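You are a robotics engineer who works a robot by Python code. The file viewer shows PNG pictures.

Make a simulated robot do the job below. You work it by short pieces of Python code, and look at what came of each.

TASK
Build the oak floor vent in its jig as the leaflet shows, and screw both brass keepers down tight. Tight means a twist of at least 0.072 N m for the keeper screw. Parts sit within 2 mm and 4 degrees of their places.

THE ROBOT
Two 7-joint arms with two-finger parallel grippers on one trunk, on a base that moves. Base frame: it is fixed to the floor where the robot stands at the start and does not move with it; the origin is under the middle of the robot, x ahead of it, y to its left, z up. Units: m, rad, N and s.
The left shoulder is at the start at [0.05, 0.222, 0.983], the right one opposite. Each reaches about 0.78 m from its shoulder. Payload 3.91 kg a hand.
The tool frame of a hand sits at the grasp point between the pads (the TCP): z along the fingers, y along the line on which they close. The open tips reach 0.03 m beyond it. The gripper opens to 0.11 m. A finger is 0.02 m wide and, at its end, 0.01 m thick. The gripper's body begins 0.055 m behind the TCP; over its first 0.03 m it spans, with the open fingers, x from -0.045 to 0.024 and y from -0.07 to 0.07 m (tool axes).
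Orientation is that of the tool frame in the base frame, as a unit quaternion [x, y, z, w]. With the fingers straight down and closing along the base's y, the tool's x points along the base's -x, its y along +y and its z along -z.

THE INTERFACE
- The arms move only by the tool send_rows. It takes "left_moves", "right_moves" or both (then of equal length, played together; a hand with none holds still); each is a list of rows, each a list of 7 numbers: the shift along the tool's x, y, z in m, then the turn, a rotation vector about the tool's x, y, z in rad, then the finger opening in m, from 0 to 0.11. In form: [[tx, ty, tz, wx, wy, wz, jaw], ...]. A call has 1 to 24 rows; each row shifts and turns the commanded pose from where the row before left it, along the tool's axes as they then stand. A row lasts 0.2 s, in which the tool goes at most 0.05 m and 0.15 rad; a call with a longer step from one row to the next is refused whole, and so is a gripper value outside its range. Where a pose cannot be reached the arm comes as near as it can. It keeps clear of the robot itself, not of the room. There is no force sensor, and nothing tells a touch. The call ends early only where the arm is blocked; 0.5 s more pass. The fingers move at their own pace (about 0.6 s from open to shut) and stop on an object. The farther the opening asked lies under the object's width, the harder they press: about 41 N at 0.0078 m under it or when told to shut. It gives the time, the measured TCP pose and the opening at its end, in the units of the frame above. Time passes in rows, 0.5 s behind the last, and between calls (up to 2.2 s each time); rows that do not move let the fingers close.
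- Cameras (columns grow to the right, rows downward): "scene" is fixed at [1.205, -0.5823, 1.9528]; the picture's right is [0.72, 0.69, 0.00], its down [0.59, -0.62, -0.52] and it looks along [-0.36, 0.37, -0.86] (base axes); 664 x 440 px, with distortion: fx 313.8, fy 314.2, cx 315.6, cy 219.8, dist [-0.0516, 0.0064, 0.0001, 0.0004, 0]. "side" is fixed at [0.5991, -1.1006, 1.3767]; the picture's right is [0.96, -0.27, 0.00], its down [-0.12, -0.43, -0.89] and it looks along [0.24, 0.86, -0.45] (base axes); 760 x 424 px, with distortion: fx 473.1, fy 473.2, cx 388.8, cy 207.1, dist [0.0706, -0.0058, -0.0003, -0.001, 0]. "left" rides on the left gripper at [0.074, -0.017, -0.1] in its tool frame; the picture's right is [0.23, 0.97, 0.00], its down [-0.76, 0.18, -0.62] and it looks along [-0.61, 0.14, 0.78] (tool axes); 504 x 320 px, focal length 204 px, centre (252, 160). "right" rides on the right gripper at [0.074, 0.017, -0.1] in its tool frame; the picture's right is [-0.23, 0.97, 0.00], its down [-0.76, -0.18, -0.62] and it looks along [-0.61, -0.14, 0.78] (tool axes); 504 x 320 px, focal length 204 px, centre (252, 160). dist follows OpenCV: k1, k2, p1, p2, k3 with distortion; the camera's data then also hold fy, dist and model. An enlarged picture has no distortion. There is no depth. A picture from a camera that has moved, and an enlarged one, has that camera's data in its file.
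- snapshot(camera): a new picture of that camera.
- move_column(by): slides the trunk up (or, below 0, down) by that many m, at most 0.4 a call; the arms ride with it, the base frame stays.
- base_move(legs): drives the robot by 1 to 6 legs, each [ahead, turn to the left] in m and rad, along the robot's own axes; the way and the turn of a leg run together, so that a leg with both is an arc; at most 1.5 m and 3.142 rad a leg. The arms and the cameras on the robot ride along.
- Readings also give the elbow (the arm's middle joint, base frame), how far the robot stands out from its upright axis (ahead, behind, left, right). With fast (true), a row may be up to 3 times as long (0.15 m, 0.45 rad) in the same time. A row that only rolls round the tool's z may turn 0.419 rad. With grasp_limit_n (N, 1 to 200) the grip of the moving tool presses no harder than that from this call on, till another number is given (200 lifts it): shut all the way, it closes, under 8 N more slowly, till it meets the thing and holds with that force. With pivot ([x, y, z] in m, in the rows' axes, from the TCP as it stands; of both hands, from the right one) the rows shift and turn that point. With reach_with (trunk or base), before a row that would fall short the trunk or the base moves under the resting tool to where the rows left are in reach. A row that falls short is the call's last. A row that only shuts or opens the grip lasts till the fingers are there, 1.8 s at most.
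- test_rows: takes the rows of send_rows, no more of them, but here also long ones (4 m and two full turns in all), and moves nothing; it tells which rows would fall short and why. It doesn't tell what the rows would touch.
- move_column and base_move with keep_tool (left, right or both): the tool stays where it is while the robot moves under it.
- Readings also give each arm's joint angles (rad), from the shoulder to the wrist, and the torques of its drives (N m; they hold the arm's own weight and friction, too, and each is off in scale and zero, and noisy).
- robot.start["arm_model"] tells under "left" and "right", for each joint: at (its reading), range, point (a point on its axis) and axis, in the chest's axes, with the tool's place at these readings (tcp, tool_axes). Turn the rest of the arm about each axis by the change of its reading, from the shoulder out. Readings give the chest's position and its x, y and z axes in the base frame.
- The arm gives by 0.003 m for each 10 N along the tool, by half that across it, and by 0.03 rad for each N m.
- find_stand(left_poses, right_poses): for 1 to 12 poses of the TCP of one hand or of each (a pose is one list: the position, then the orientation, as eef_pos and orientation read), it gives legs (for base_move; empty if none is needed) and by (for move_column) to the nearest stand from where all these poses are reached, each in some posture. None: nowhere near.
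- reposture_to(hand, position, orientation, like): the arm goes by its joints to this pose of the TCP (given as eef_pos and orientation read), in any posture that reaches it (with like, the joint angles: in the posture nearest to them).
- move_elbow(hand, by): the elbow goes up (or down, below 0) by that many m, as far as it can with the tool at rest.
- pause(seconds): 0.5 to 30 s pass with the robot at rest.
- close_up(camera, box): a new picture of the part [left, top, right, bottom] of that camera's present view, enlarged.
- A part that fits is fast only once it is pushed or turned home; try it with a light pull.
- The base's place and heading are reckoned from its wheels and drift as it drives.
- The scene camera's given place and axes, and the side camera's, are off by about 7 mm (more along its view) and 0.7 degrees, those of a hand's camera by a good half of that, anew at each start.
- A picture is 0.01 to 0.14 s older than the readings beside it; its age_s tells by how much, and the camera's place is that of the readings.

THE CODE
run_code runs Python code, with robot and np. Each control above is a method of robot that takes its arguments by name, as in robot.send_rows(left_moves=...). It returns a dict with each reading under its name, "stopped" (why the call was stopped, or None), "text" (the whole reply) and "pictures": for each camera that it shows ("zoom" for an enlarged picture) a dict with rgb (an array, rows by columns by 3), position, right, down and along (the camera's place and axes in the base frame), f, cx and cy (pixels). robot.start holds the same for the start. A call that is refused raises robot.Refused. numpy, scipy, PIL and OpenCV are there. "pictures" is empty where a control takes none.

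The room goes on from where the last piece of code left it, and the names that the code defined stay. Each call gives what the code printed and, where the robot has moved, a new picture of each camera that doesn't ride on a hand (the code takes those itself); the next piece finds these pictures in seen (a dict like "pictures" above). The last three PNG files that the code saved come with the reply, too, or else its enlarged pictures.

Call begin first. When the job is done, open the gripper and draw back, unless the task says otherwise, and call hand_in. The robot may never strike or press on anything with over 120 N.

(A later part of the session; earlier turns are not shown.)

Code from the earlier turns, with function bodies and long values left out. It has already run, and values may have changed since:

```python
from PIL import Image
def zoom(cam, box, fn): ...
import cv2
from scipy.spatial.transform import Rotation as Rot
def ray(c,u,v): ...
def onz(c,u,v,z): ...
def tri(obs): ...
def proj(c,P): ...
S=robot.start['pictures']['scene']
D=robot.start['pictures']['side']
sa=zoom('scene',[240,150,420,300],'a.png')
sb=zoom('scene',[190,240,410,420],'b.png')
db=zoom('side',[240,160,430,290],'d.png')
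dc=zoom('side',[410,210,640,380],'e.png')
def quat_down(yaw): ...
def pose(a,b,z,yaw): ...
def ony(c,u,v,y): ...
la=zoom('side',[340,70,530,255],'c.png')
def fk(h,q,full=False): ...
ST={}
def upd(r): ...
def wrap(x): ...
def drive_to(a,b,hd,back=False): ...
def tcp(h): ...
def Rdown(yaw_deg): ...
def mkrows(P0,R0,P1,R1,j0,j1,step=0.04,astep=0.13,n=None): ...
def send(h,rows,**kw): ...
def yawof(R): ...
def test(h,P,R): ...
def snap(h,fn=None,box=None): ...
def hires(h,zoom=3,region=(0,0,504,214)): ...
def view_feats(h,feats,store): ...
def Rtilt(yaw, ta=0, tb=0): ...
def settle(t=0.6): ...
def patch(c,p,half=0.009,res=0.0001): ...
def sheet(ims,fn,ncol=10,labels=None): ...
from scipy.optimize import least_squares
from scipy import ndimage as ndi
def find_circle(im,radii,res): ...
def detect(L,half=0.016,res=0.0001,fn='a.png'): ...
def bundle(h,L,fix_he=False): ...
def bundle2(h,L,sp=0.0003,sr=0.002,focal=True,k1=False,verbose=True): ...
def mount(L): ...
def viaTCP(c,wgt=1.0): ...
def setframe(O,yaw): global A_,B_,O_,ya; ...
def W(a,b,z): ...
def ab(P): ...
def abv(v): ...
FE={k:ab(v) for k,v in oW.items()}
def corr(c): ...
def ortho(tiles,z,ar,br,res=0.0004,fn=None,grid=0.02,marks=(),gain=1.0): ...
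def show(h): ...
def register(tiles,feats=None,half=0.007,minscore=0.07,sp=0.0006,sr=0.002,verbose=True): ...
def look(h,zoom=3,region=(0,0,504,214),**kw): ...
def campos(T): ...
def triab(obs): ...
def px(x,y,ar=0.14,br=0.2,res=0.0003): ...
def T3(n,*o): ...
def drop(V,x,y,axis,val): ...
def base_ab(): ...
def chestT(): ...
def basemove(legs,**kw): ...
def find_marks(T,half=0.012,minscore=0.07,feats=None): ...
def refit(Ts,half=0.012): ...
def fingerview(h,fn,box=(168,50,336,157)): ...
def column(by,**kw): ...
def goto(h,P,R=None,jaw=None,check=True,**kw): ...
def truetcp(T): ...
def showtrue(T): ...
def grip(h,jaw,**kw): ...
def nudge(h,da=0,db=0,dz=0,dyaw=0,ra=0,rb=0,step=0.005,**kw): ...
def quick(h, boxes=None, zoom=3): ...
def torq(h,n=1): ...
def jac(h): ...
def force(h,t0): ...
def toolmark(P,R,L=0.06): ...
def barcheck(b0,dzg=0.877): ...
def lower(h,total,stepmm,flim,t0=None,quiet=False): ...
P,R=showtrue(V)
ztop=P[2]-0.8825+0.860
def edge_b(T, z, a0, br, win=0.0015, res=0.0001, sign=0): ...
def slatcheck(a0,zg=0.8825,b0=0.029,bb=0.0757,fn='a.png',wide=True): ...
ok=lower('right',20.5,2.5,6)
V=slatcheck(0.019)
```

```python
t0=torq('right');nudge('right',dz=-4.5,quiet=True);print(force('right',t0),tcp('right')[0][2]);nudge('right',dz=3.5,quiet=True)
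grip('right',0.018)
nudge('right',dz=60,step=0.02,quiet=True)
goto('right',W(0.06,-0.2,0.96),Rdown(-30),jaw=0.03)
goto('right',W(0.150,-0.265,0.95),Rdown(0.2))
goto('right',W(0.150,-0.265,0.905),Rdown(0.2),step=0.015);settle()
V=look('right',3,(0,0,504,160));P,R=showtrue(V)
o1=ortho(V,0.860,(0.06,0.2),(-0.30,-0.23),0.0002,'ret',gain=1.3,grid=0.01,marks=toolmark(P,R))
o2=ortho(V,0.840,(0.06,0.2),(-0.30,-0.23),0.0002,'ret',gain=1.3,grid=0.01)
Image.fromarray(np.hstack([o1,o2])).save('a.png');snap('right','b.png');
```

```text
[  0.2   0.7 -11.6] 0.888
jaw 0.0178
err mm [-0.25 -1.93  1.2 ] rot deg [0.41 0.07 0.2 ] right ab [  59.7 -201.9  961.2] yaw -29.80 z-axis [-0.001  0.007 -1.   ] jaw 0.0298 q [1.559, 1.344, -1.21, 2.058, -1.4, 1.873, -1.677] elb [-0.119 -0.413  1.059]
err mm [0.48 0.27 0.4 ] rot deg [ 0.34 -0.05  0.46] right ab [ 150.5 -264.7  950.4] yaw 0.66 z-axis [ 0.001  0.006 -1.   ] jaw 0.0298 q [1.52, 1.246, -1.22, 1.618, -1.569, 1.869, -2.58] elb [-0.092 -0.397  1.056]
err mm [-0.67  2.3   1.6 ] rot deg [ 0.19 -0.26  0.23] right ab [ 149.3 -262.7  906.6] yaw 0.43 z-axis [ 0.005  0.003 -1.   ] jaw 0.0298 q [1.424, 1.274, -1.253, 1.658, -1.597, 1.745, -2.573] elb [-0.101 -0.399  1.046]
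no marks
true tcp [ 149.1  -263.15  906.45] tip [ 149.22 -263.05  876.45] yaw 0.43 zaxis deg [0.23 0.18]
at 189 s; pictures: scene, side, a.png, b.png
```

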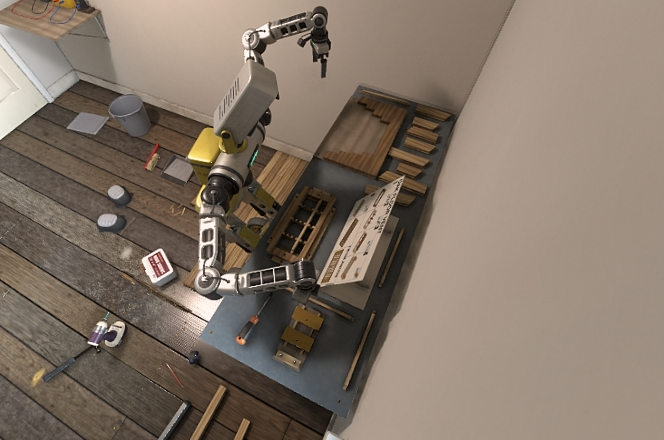

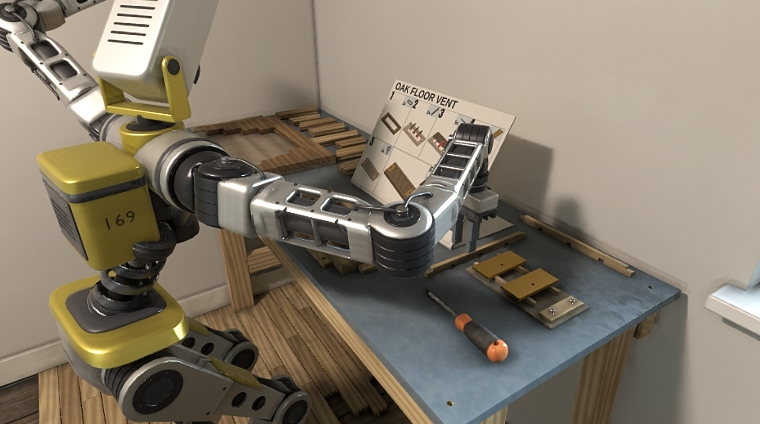

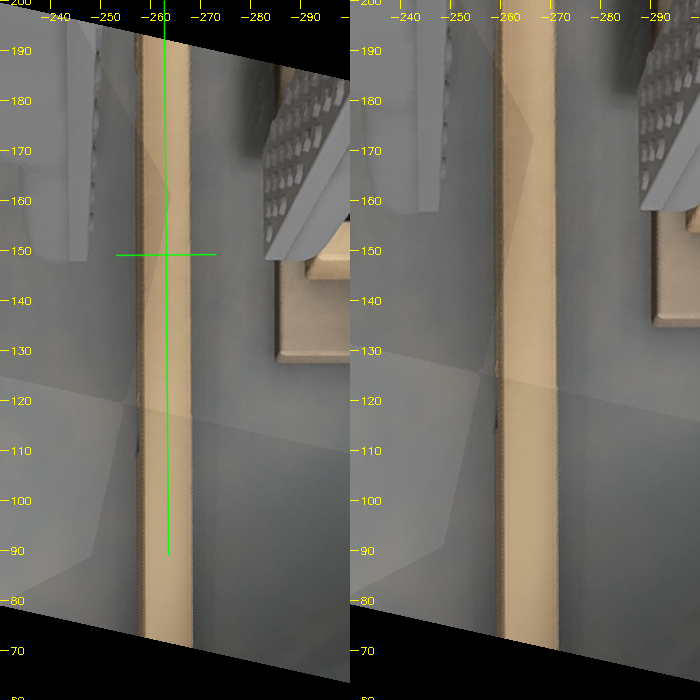

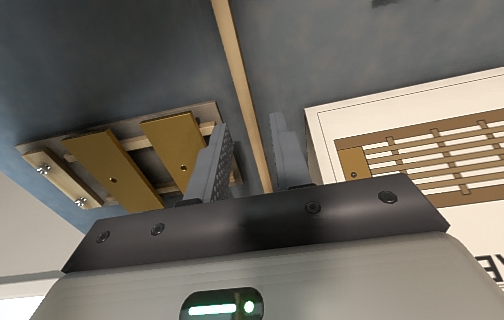

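```python
t0=torq('right')
goto('right',W(0.150,-0.2645,0.881),Rdown(0.2),jaw=0.022,step=0.006);print(force('right',t0))
grip('right',0.0)
goto('right',W(0.150,-0.2645,0.93),Rdown(0.2),step=0.01)
# draw it toward the robot so that its far end clears the leaflet before turning
goto('right',W(-0.01,-0.28,0.935),Rdown(0.2),step=0.03)
zoom('side',[340,180,560,340],'a.png');
```

```text
err mm [0.03 0.33 2.  ] rot deg [ 0.19 -0.26  0.23] right ab [ 150.  -264.2  883. ] yaw 0.43 z-axis [ 0.005  0.003 -1.   ] jaw 0.0217 q [1.375, 1.283, -1.271, 1.662, -1.614, 1.682, -2.578] elb [-0.102 -0.402  1.041]
[-1.7 -0.8  0.2]
jaw 0.0088
err mm [ 0.87 -0.67  1.6 ] rot deg [ 0.32 -0.16  0.23] right ab [ 150.9 -265.2  931.6] yaw 0.43 z-axis [ 0.003  0.006 -1.   ] jaw 0.0088 q [1.463, 1.258, -1.213, 1.635, -1.585, 1.822, -2.576] elb [-0.096 -0.4    1.048]
err mm [-0.38  1.13  1.8 ] rot deg [ 0.31 -0.28  0.23] right ab [ -10.4 -278.9  936.8] yaw 0.43 z-axis [ 0.005  0.005 -1.   ] jaw 0.0088 q [1.454, 1.768, -1.166, 2.241, -1.368, 1.777, -2.445] elb [-0.236 -0.447  1.063]
at 194 s; pictures: scene, side, a.png
```

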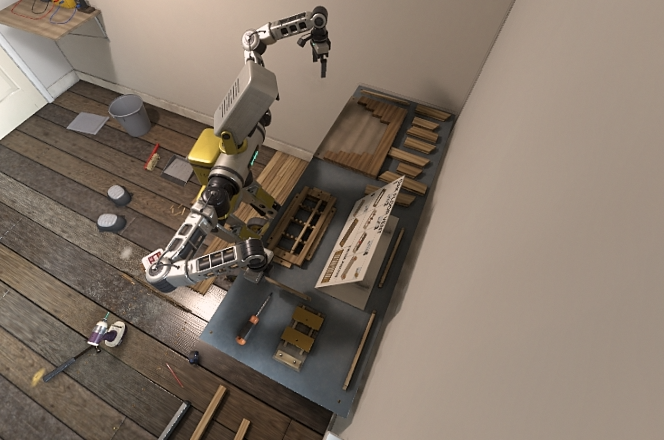

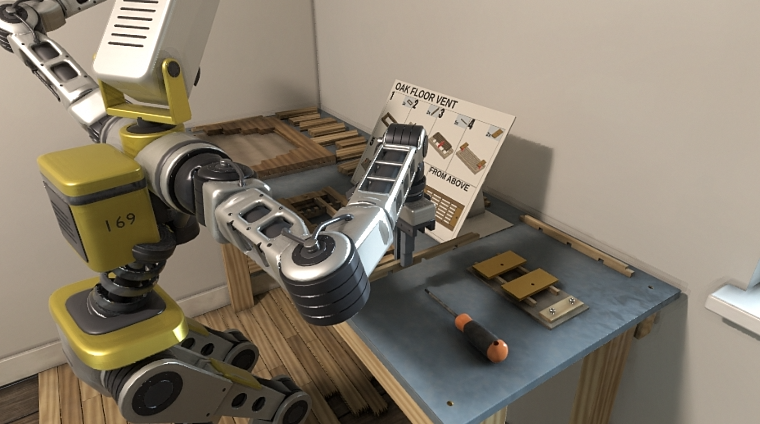

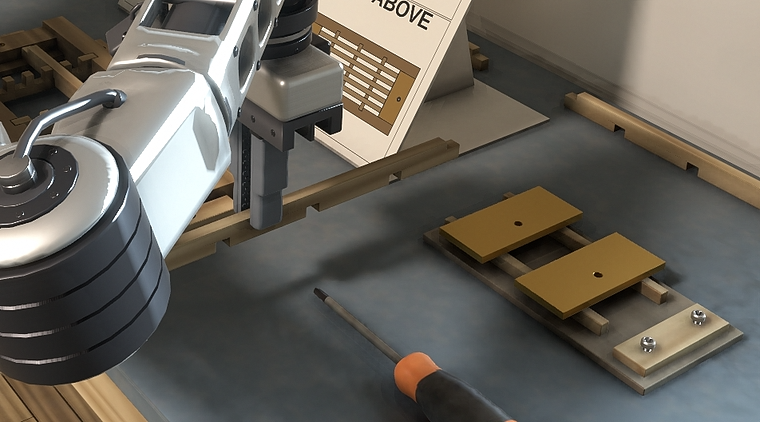

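```python
goto('right',W(-0.01,-0.26,0.945),Rdown(-90),quiet=True)
goto('right',W(-0.019,0.044,0.94),Rdown(-90))
goto('right',W(-0.019,0.044,0.907),Rdown(-90),step=0.01);settle()
V=slatcheck(-0.019,zg=0.8828,b0=0.044)
```

```text
err mm [-0.55  0.36  1.2 ] rot deg [ 0.09  0.07 -0.04] right ab [-19.5  44.4 941.2] yaw -90.04 z-axis [-0.001  0.002 -1.   ] jaw 0.0088 q [1.662, 0.56, -1.365, 2.131, -1.368, 1.744, 0.229] elb [ 0.025 -0.233  1.078]
err mm [-0.46  0.65  2.1 ] rot deg [0.09 0.07 0.03] right ab [-19.5  44.6 909.1] yaw -89.97 z-axis [-0.001  0.002 -1.   ] jaw 0.0088 q [1.597, 0.571, -1.415, 2.157, -1.457, 1.698, 0.227] elb [ 0.031 -0.239  1.058]
true tcp [-18.99  44.4  908.91] tip [-19.02  44.47 878.91] yaw -89.96 zaxis deg [-0.06  0.12]
slat top 886.1 bottom 866.1 cam [0.0001 0.1188 1.0121]
slat -a top edge (np.float64(-23.45), np.float64(0.139), 0.009)  +a bottom edge (np.float64(-13.98), np.float64(0.158), 0.007)
rail 0.0523 (np.float64(52.03), np.float64(0.033), 0.027)
rail 0.074 (np.float64(73.38), np.float64(0.07), 0.011)
rail -0.0523 (np.float64(-52.09), np.float64(-0.176), 0.128)
at 201 s; pictures: scene, side, a.png
```

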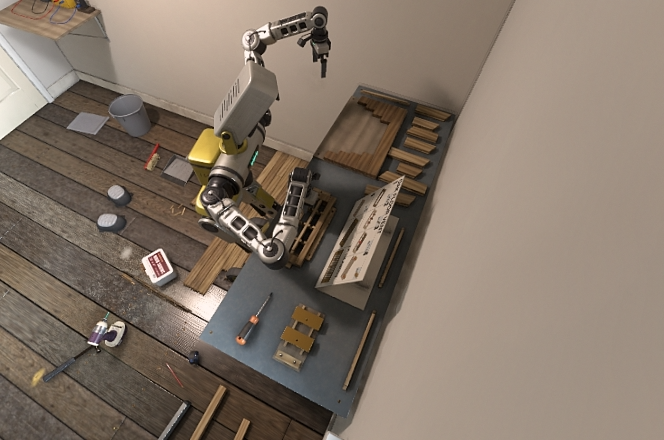

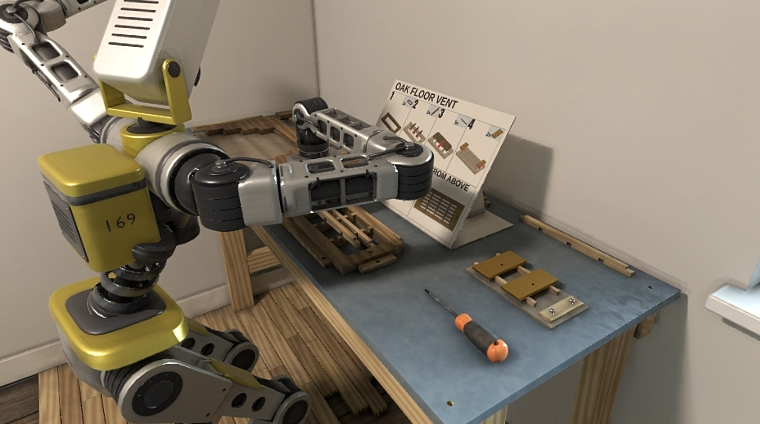

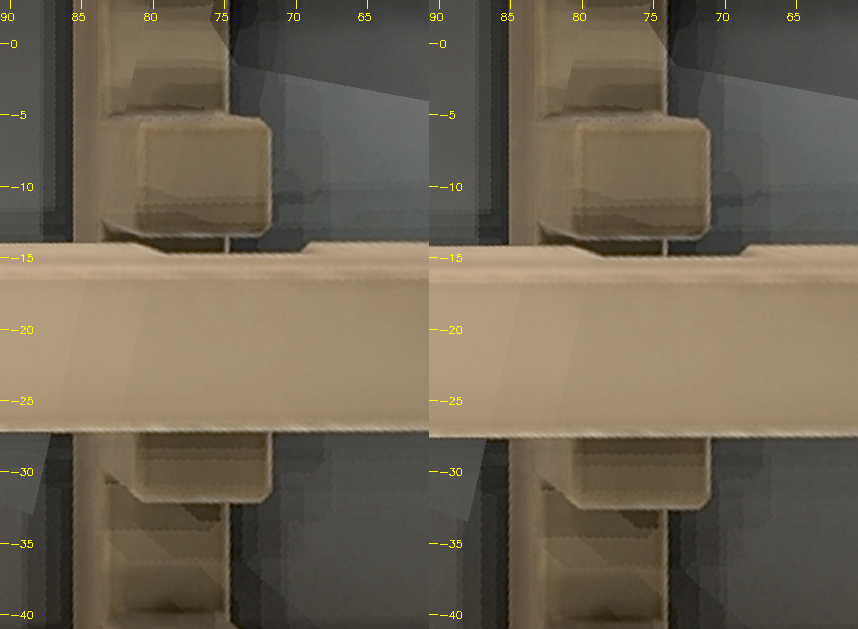

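```python
nudge('right',-0.5,0.8,-0.5,-0.1,quiet=True);settle()
V=slatcheck(-0.019,zg=0.8828,b0=0.044)
ok=lower('right',21,2.5,6)
print(ok)
zoom('side',[270,180,420,280],'b.png');
```

```text
true tcp [-18.96  45.5  909.1 ] tip [-18.98  45.57 879.1 ] yaw -89.94 zaxis deg [-0.05  0.12]
slat top 886.3 bottom 866.3 cam [0.0001 0.1199 1.0123]
slat -a top edge (np.float64(-23.42), np.float64(0.159), 0.01)  +a bottom edge (np.float64(-13.94), np.float64(0.18), 0.006)
rail 0.0523 (np.float64(52.66), np.float64(0.042), 0.029)
rail 0.074 (np.float64(74.06), np.float64(0.092), 0.014)
rail -0.0523 (np.float64(-51.82), np.float64(-0.334), 0.124)
cmd z 903.5 meas [-19.1  44.8 906.3] F [ 0.   1.2 -1. ]
cmd z 901.0 meas [-19.4  44.4 904.2] F [-0.1  0.5 -1.2]
cmd z 898.5 meas [-19.4  44.5 900.7] F [-0.2 -0.8 -1. ]
cmd z 896.0 meas [-19.5  44.8 899.7] F [-0.1 -0.6 -0.9]
cmd z 893.5 meas [-19.5  44.5 897.4] F [-0.4 -0.8 -0.8]
cmd z 891.0 meas [-18.3  45.6 894.7] F [-0.5 -1.2 -0.4]
cmd z 888.5 meas [-17.6  44.5 892.5] F [-0.8 -1.3 -0.1]
cmd z 886.0 meas [-19.2  44.6 890.2] F [-0.5 -0.6 -0.5]
cmd z 885.5 meas [-19.2  45.6 889.5] F [-1.  -1.3  2.1]
True
at 208 s; pictures: scene, side, a.png, b.png
```

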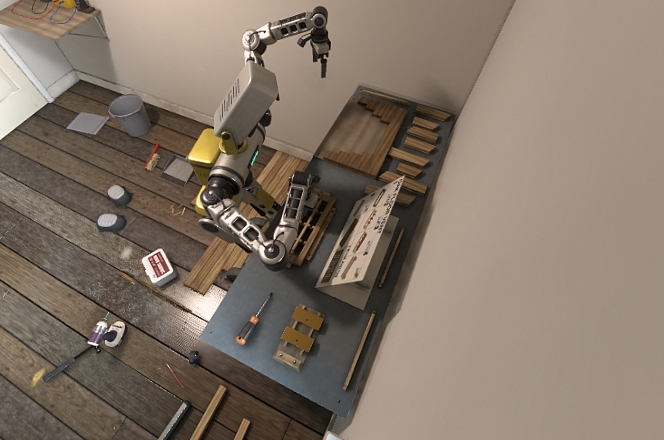

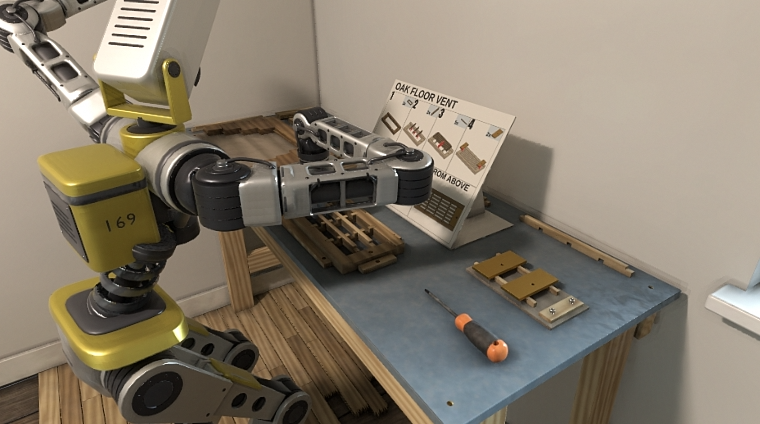

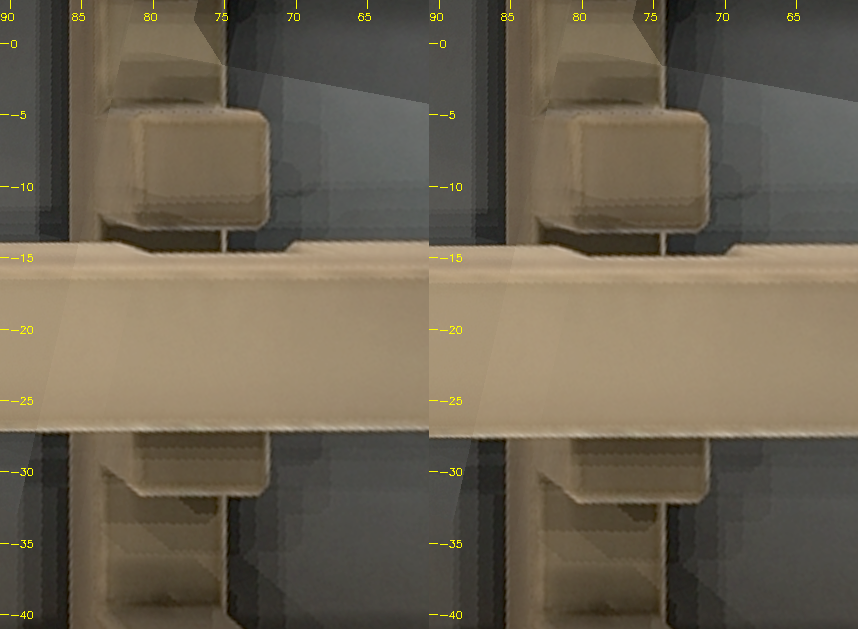

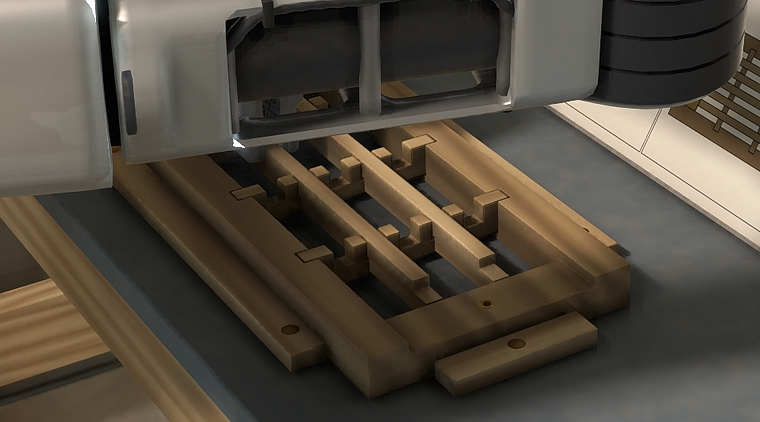

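```python
t0=torq('right')
for i in range(4):
    nudge('right',dz=-1.5,quiet=True);F=force('right',t0);print(F,tcp('right')[0][2])
    if F[2]<-9:break
nudge('right',dz=3,quiet=True)
grip('right',0.018)
nudge('right',dz=60,step=0.02,quiet=True)
goto('right',W(-0.02,-0.01,0.99),Rdown(0),jaw=0.11);settle()
V=look('right',3,(0,0,504,160),feats={k:v for k,v in FE.items() if k[0]=='p'})
print({k:((v-FE[k][:2])*1000).round(2) for k,v in find_marks(V).items()})
ortho(V,0.864,(-0.1,0.1),(-0.2,0.2),0.0003,'b.png',gain=1.3);
```

```text
[ 0.5  2.7 -4. ] 0.889
[ 0.8  2.8 -8.4] 0.8879
[  0.8   2.6 -11.3] 0.8879
jaw 0.018
err mm [ 0.91 -1.39  3.3 ] rot deg [ 0.21 -0.15 -0.04] right ab [-19.1 -11.4 993.3] yaw -0.04 z-axis [ 0.003  0.004 -1.   ] jaw 0.1099 q [1.843, 0.756, -1.353, 2.18, -1.173, 1.777, -1.45] elb [-0.002 -0.292  1.114]
reg [('pFR', 0.1), ('pL', 0.109), ('pR', 0.106)] res [0.02 0.01 0.02] d [0.08 0.34 0.38] [ 0.   -0.03  0.04]
{'insL': array([-0.07,  0.08]), 'insR': array([-0.02,  0.01]), 'pFR': array([ 0.01, -0.02]), 'pL': array([ 0., -0.]), 'pR': array([-0.  ,  0.03])}
at 216 s; pictures: scene, side, b.png
```

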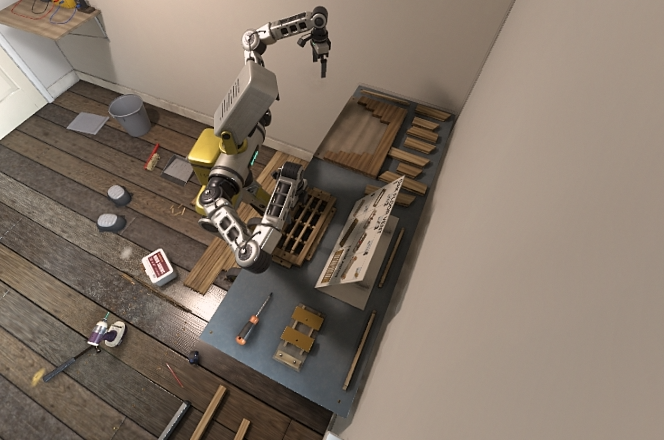

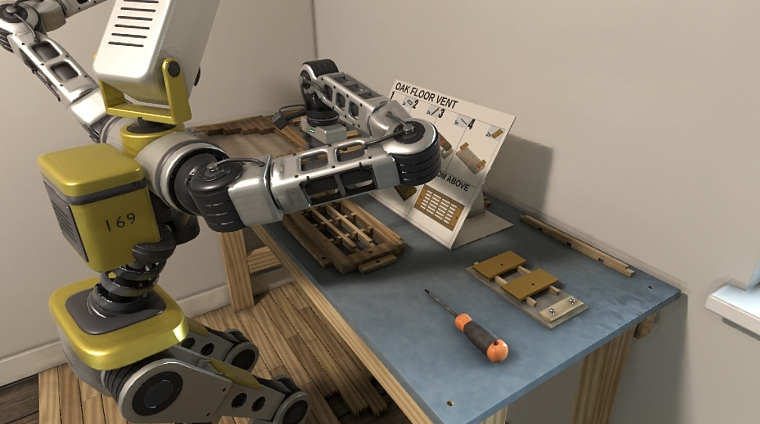

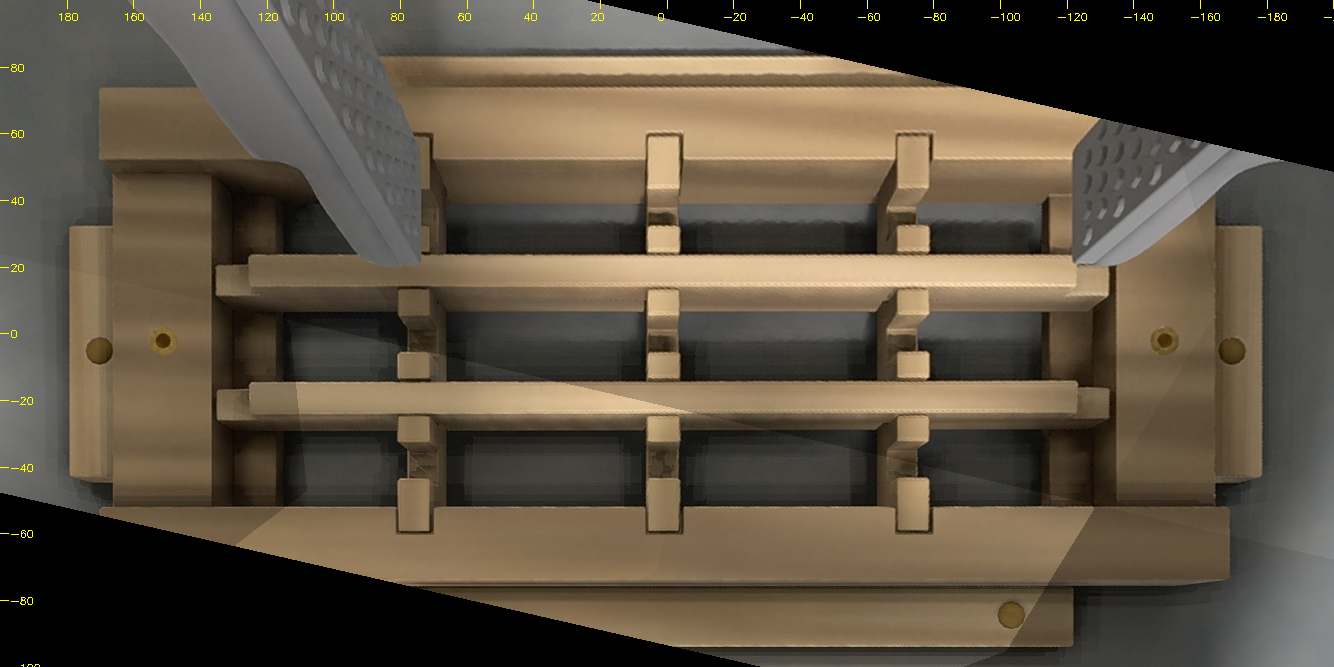

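```python
goto('right',W(0.05,-0.2,1.0),Rdown(-20),quiet=True)
goto('right',W(0.20,-0.34,1.02),Rtilt(-10,20,0),quiet=True)
goto('right',W(0.29,-0.34,1.03),Rtilt(-10,35,0));settle()
S4=hires('right',2.5,(0,0,504,200));print(campos(S4))
snap('right','a.png')
ortho(S4,0.840,(0.2,0.52),(-0.58,-0.02),0.0005,'b.png',gain=1.3);
ortho(S4,0.860,(0.32,0.46),(-0.52,-0.16),0.0003,'c.png',gain=1.3);
```

```text
err mm [ 1.09 -1.27  5.1 ] rot deg [0.12 0.22 0.2 ] right ab [ 291.1 -341.3 1035.1] yaw -12.00 z-axis [ 0.57   0.004 -0.821] jaw 0.1099 q [1.705, 1.189, -1.29, 1.243, -1.794, 1.379, -2.74] elb [-0.081 -0.389  1.08 ]
[ 0.1746 -0.31    1.0788]
at 220 s; pictures: scene, side, a.png, b.png, c.png
```

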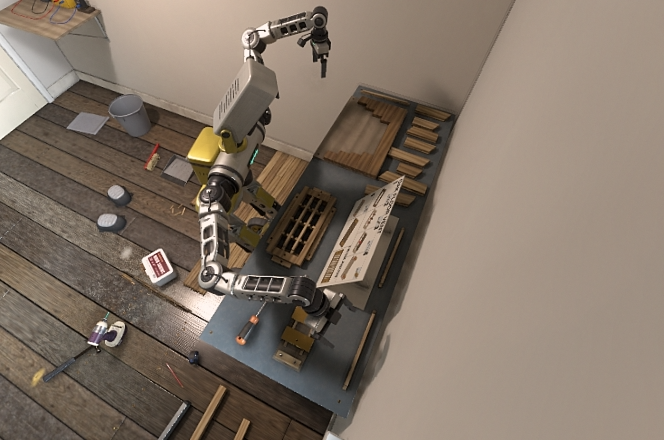

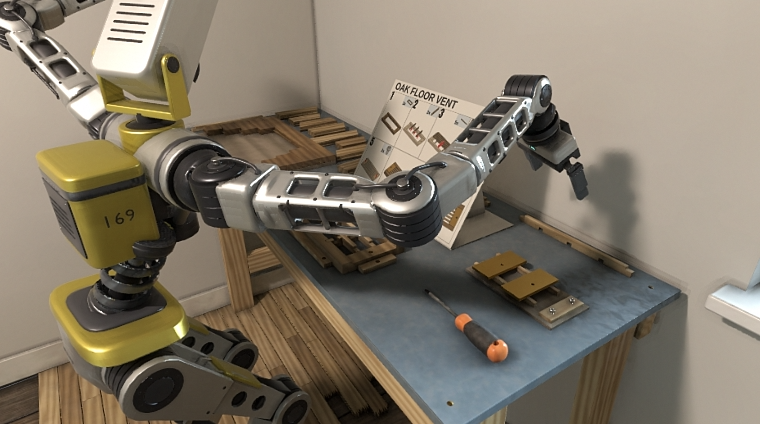

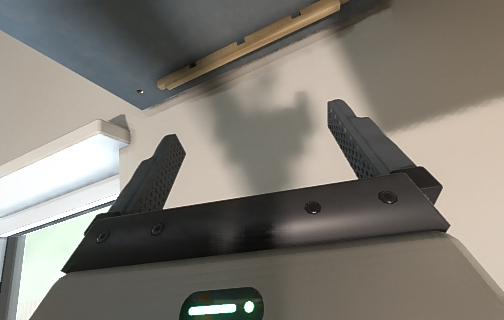

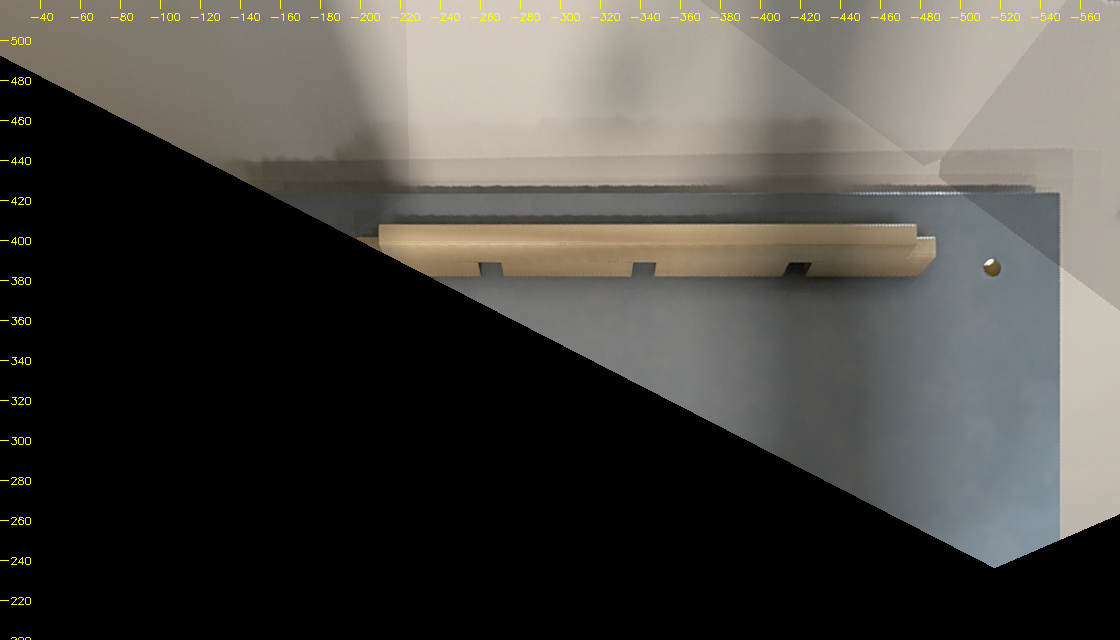

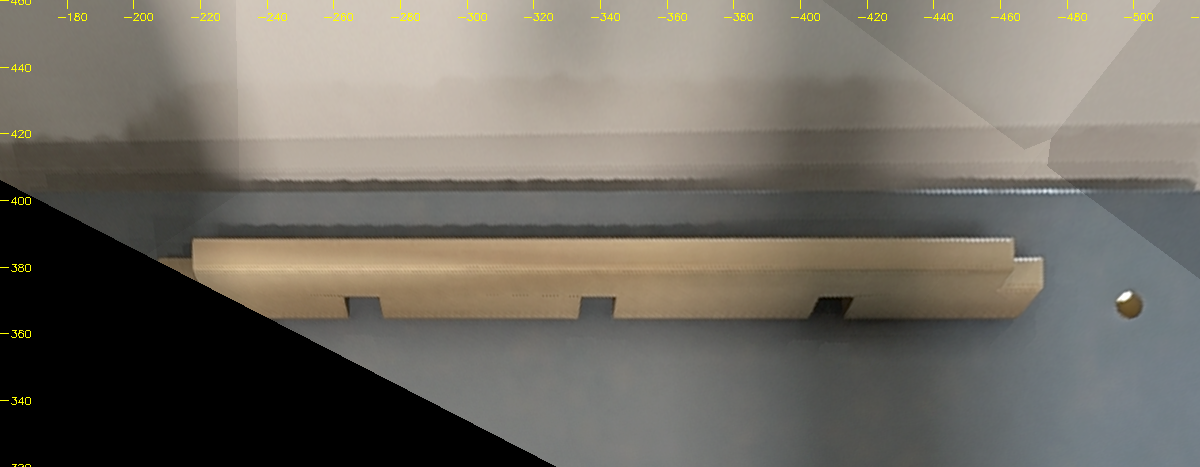

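```python
def pnp(obs,base):
    Rc=np.stack([base['right'],base['down'],base['along']],1);U,_,Vt=np.linalg.svd(Rc);Rc=U@Vt;p0=np.array(base['position'])
    ms=[]
    for c,u,v,P in obs:
        _,d=ray(c,u,v);d=Rc.T@d;ms.append((d[:2]/d[2],W(*P)))
    def f(x):
        R=Rc@Rot.from_rotvec(x[3:]).as_matrix();o=[]
        for m,P in ms:
            Q=R.T@(P-p0-x[:3]);o+=list((Q[:2]/Q[2]-m)*Q[2]/0.001)
        return np.concatenate([o,x[:3]/0.008,x[3:]/0.012])
    s=least_squares(f,np.zeros(6),x_scale=0.001);R=Rc@Rot.from_rotvec(s.x[3:]).as_matrix()
    print(s.x[:3]*1000,np.degrees(s.x[3:]),np.linalg.norm(s.fun[:-6].reshape(-1,2),axis=1).round(1))
    return dict(position=p0+s.x[:3],right=R[:,0],down=R[:,1],along=R[:,2])
K1=(0.186,-0.3375,0.861);K2=(0.186,-0.413,0.861);H1=(-0.096,-0.5143,0.84);H2=(0.386,-0.516,0.84)
FS=pnp([(sa,198,307,(0,-.15375,.8585)),(sa,299,133,(0,.15375,.8585)),(sb,349,189,K1),(sb,325,239,K2),(sb,119,221,H1),(sb,427,390,H2),(sa,280,62,(-0.085,0.263,0.86)),(sa,189,326,(0,-.17962,.85065)),(sa,160,258,(-.08385,-.10965,.85065))],S)
FD=pnp([(db,493,299,(0,-.15375,.8585)),(db,284,120,(0,.15375,.8585)),(dc,326,135,K1),(dc,402,184,K2),(D,450,403,H1),(dc,686,188,H2),(db,516,328,(0,-.17962,.85065)),(db,342,318,(-.08385,-.10965,.85065)),(db,205,180,(-.08385,.10965,.85065))],D)
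def fx(c,F): d=dict(c);d.update(F);return d
for n,o in [('leaf TL',[(sa,551,75),(la,292,21)]),('leaf TR',[(sa,428,381),(la,563,106)]),('leaf BR',[(sa,288,402),(la,416,408)]),('leaf BL',[(sa,409,152),(la,188,255)]),('leaf base back R',[(sb,486,166),(la,560,352)])]:
    P,e=tri([(fx(o[0][0],FS),*o[0][1:]),(fx(o[1][0],FD),*o[1][1:])]);print(n,ab(P),e)
w1=fx(zoom('scene',[430,0,560,130],'a.png'),FS)
w2=fx(zoom('side',[260,20,400,140],'b.png'),FD)
w3=fx(zoom('scene',[365,200,425,300],'x.png'),FS)
ortho(w3,0.860,(0.28,0.46),(-0.16,0.26),0.0005,'c.png',gain=1.8);
```

```text
[15.6125 -9.0525  2.7397] [0.0118 0.4271 0.9886] [1.1 1.  1.6 1.6 0.8 0.6 1.4 1.3 0.6]
[-6.8608  2.6667  3.1757] [-0.3256  0.4773  0.3009] [0.4 0.2 1.4 1.  1.  0.9 0.4 0.2 0.1]
leaf TL [0.307  0.2009 1.1042] [0.0003, 0.0003]
leaf TR [ 0.3124 -0.2159  1.1031] [0.0011, 0.0011]
leaf BR [ 0.1601 -0.2157  0.8421] [0.0009, 0.0009]
leaf BL [0.1563 0.2032 0.8425] [0.0009, 0.0009]
leaf base back R [ 0.352  -0.2147  0.8411] [0.0007, 0.0007]
at 220 s; pictures: b.png, x.png, c.png
```

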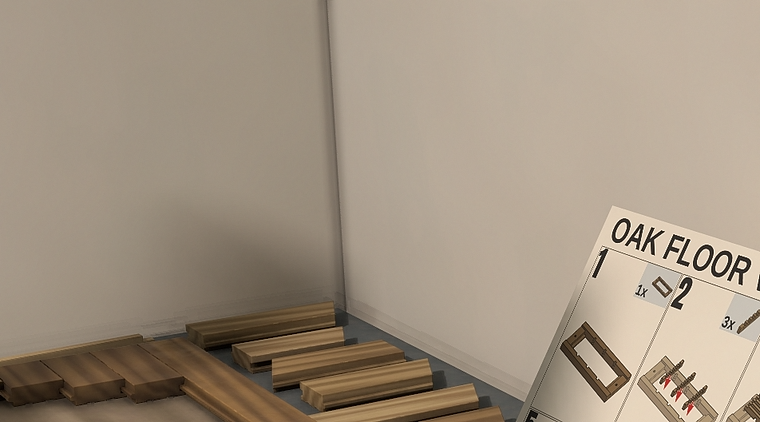

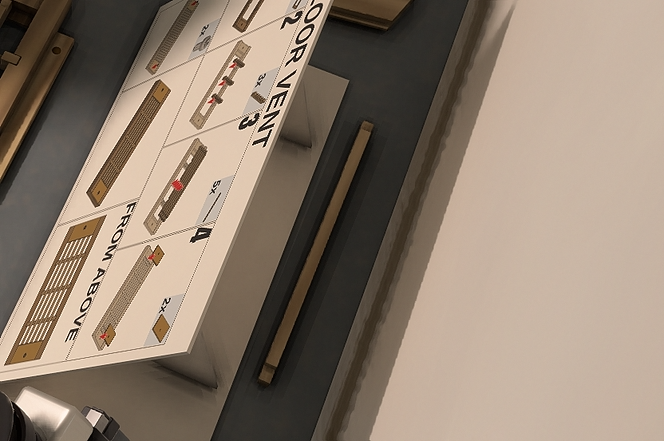

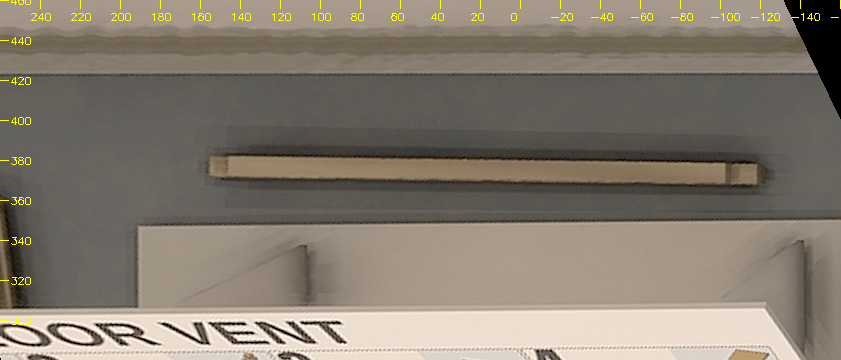

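```python
Image.fromarray(w1['rgb']).save('a.png')
def bearing(c,u,v):
    p,d=ray(c,u,v);return ab(p),abv(d)
for uv in[(327,5),(336,160),(344,300)]:
    p,d=bearing(w2,*uv);print(p,d[0]/d[1])
g=w1['rgb'].astype(float).mean(2)
print(w1['rgb'].shape)
w4=fx(zoom('scene',[345,70,470,140],'b.png'),FS)
ortho(w4,0.860,(-0.16,0.46),(0.6,1.05),0.0007,'c.png',gain=1.5,grid=0.04);
```

```text
[-0.4223 -0.853   1.3799] 0.47761777757373447
[-0.4223 -0.853   1.3799] 0.47664538597589645
[-0.4223 -0.853   1.3799] 0.4756036128207743
(441, 664, 3)
at 220 s; pictures: a.png, b.png, c.png
```

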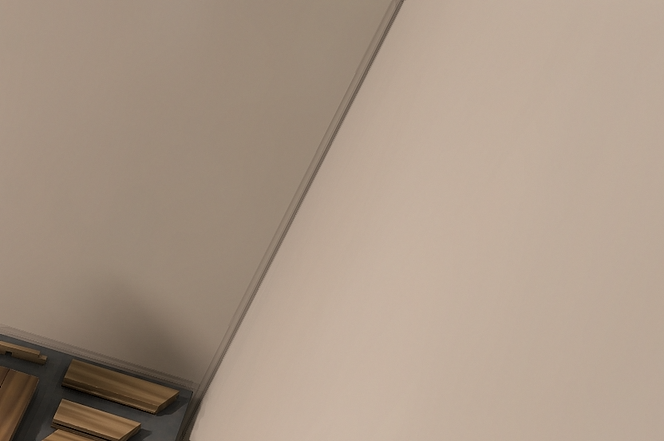

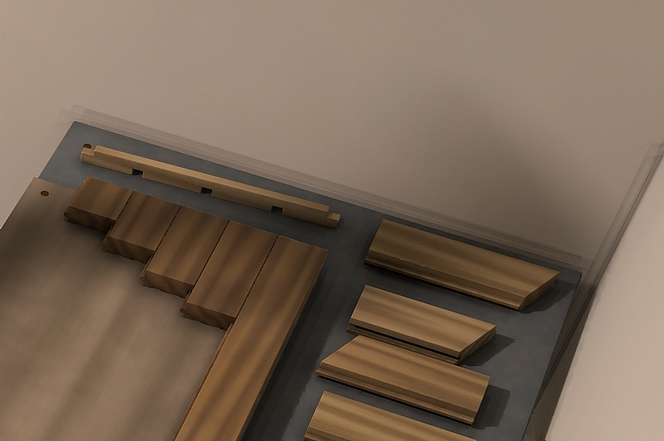

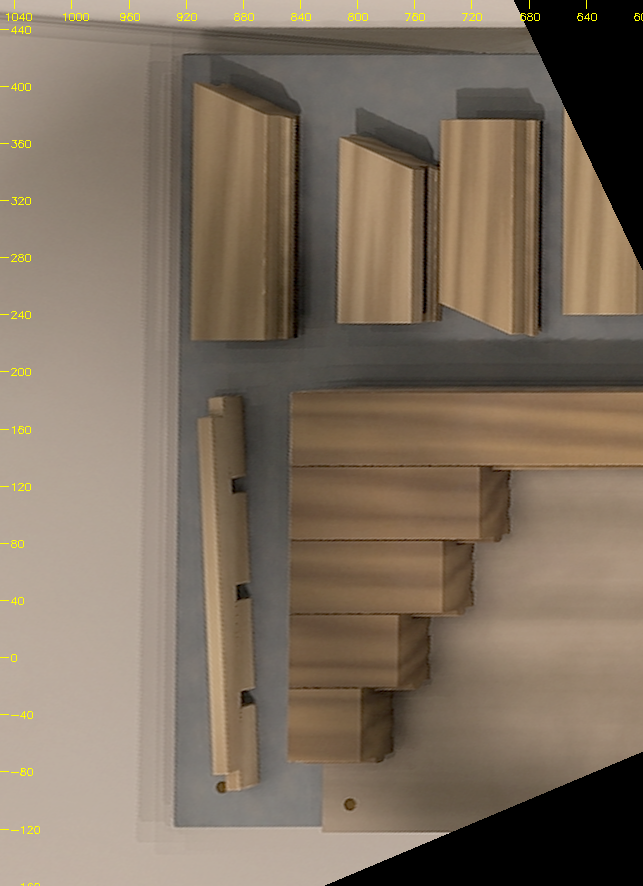

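```python
for uv in[(404,0),(310,180),(205,395)]:
    p,d=bearing(w1,*uv);k=d[0]/d[1];k2=0.4767;p2=np.array([-0.4223,-0.853])
    b=(p[0]-k*p[1]-p2[0]+k2*p2[1])/(k2-k);print(p,k,'corner a,b',p2[0]+k2*(b-p2[1]),b)
h1=fx(zoom('side',[20,130,330,424],'a.png'),FD)
h2=fx(zoom('scene',[170,120,320,290],'b.png'),FS)
# overlay of robot-frame wireframe guesses
def rob(x,y,z):
    X,Y,th=ST['robot x, y, heading'];return np.array([X+x*np.cos(th)-y*np.sin(th),Y+x*np.sin(th)+y*np.cos(th),z])
def draw(c,lines,fn):
    im=c['rgb'].copy()
    for L,col in lines:
        uv=proj(c,np.array(L))-0.5;cv2.polylines(im,[np.round(uv*16).astype(np.int32)],False,col,1,cv2.LINE_AA,4)
    Image.fromarray(im).save(fn)
L=[([rob(0,0,0),rob(0,0,1.3)],(255,0,0))]
for z in(0.5,0.6,0.7,0.8,0.9): L.append(([rob(-0.2,-0.15,z),rob(0.0,-0.15,z),rob(0,-0.15,z+0.01),rob(0,-0.15,z),rob(0.1,-0.15,z),rob(0.1,-0.15,z+0.01),rob(0.1,-0.15,z),rob(0.2,-0.15,z)],(0,255,0)))
draw(h1,L,'a.png')
```

```text
[ 0.3282 -0.5561  1.9555] 0.07961575631759357 corner a,b 0.4503539886039143 0.9776146184265035
[ 0.3282 -0.5561  1.9555] 0.07606221362990626 corner a,b 0.4438692673854022 0.9640112594617205
[ 0.3282 -0.5561  1.9555] 0.07696714324918162 corner a,b 0.4455096961804663 0.9674524778277036
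at 220 s; pictures: b.png, a.png
```

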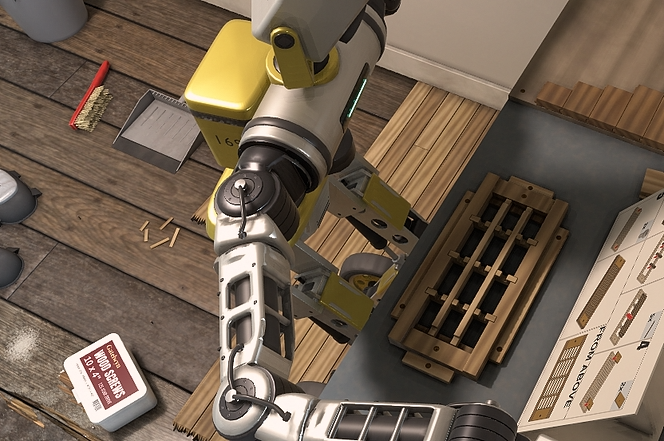

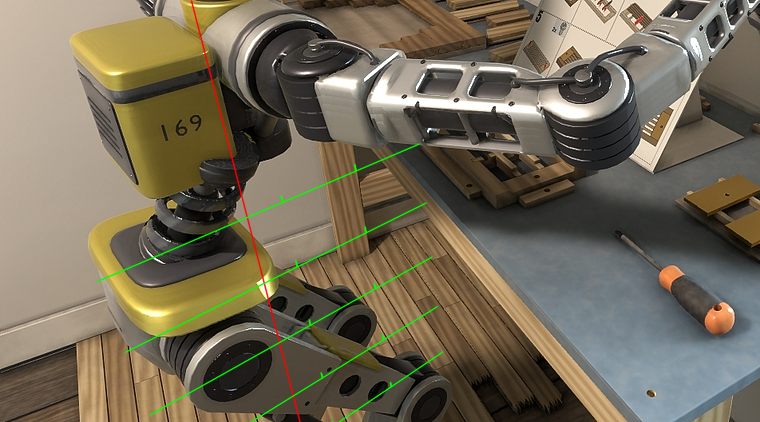

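```python
goto('right',W(0.15,-0.33,1.02),Rtilt(-10,10,0),quiet=True)
goto('right',W(0.02,-0.12,1.0),Rdown(-5),quiet=True)
basemove([[0,np.radians(5)],[0.04,0]]);settle()
def refind(h='right',views=((0.0,0.02,0.99,0),(0.03,0.06,0.98,0)),half=0.012):
    Ts=[]
    for a,b,z,yaw in views:
        goto(h,W(a,b,z),Rdown(yaw),quiet=True);settle();Ts.append(hires(h,2.5,(0,0,504,128)))
    refit(Ts,half);show(h);print(base_ab());return Ts
Ts=refind()
print(test('right',W(0.30,-0.33,0.98),Rtilt(-90,16,0)))
```

```text
base None (-0.3145, 0.0699, 16.4)
{'insL': array([-0.8, -1.5]), 'insR': array([-1.6, -1.6]), 'pFR': array([-1.9, -1.1]), 'pL': array([-0.6, -1.5]), 'pR': array([-1.8, -1.5])}
{'insL': array([-0.4, -0.8]), 'insR': array([-1. , -1.6]), 'pBL': array([-0.3, -1.1]), 'pL': array([-0.4, -0.9]), 'pR': array([-0.7, -2.9])}
shift mm [-0.9437 -1.398 ] deg -0.151723210329454
right ab [ 31.5  61.4 981.1] yaw 0.23 z-axis [ 0.     0.002 -1.   ] jaw 0.1099 q [1.773, 0.653, -1.363, 2.114, -1.257, 1.763, -1.346] elb [ 0.074 -0.219  1.111]
(-0.3135, 0.0706, 16.55)
every row is in reach
at 229 s; pictures: scene, side, 789_zoom.png, 790_zoom.png, 791_zoom.png
```

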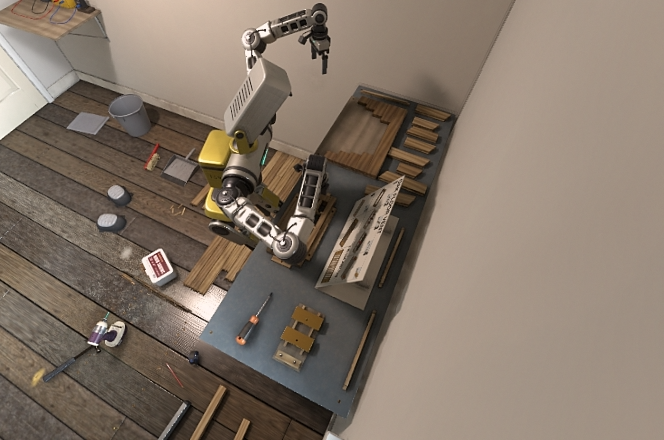

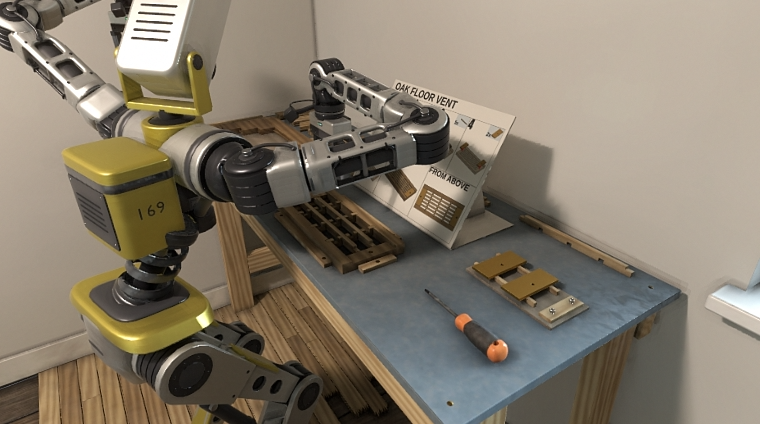

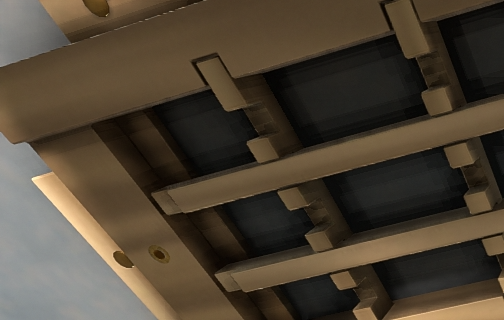

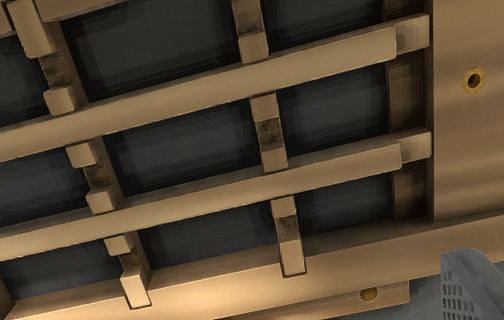

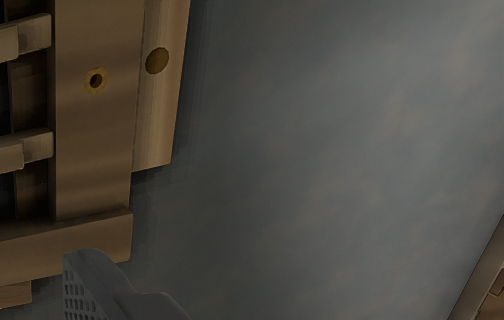

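```python
goto('right',W(0.06,-0.2,1.0),Rdown(-45),jaw=0.034,quiet=True)
goto('right',W(0.14,-0.37,0.98),Rdown(-90),quiet=True)
Rg=Rtilt(-90,16,0)
goto('right',W(0.33,-0.37,0.96),Rg,step=0.03)
tip=W(0.3814,-0.332,0.8528)
goto('right',tip-Rg[:,2]*0.07,Rg,step=0.015);settle()
V=hires('right',3,(84,0,420,160));P,R=showtrue(V);print(campos(V))
o1=ortho(V,0.860,(0.35,0.43),(-0.38,-0.24),0.0002,'ret',gain=1.3,grid=0.01)
o2=ortho(V,0.840,(0.35,0.43),(-0.38,-0.24),0.0002,'ret',gain=1.3,grid=0.01)
Image.fromarray(np.vstack([o1,o2])).save('a.png');snap('right','b.png');zoom('scene',[300,230,420,370],'c.png');
```

```text
err mm [ 0.75 -0.54 -0.7 ] rot deg [-0.12  0.07  0.17] right ab [ 330.7 -370.5  959.3] yaw -89.83 z-axis [ 0.274 -0.001 -0.962] jaw 0.0339 q [1.604, 1.168, -1.234, 0.894, -1.794, 1.587, -1.587] elb [ 0.001 -0.343  1.062]
err mm [1.16 0.41 0.51] rot deg [-0.1   0.23  0.17] right ab [ 363.3 -331.6  920.6] yaw -89.83 z-axis [ 0.272 -0.001 -0.962] jaw 0.0339 q [1.531, 1.047, -1.25, 0.81, -1.796, 1.487, -1.545] elb [ 0.028 -0.318  1.051]
true tcp [ 362.51 -331.97  921.3 ] tip [ 370.69 -332.02  892.44] yaw -89.93 zaxis deg [15.63 -0.09]
[ 0.3526 -0.2572  1.0255]
at 237 s; pictures: scene, side, a.png, b.png, c.png
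```

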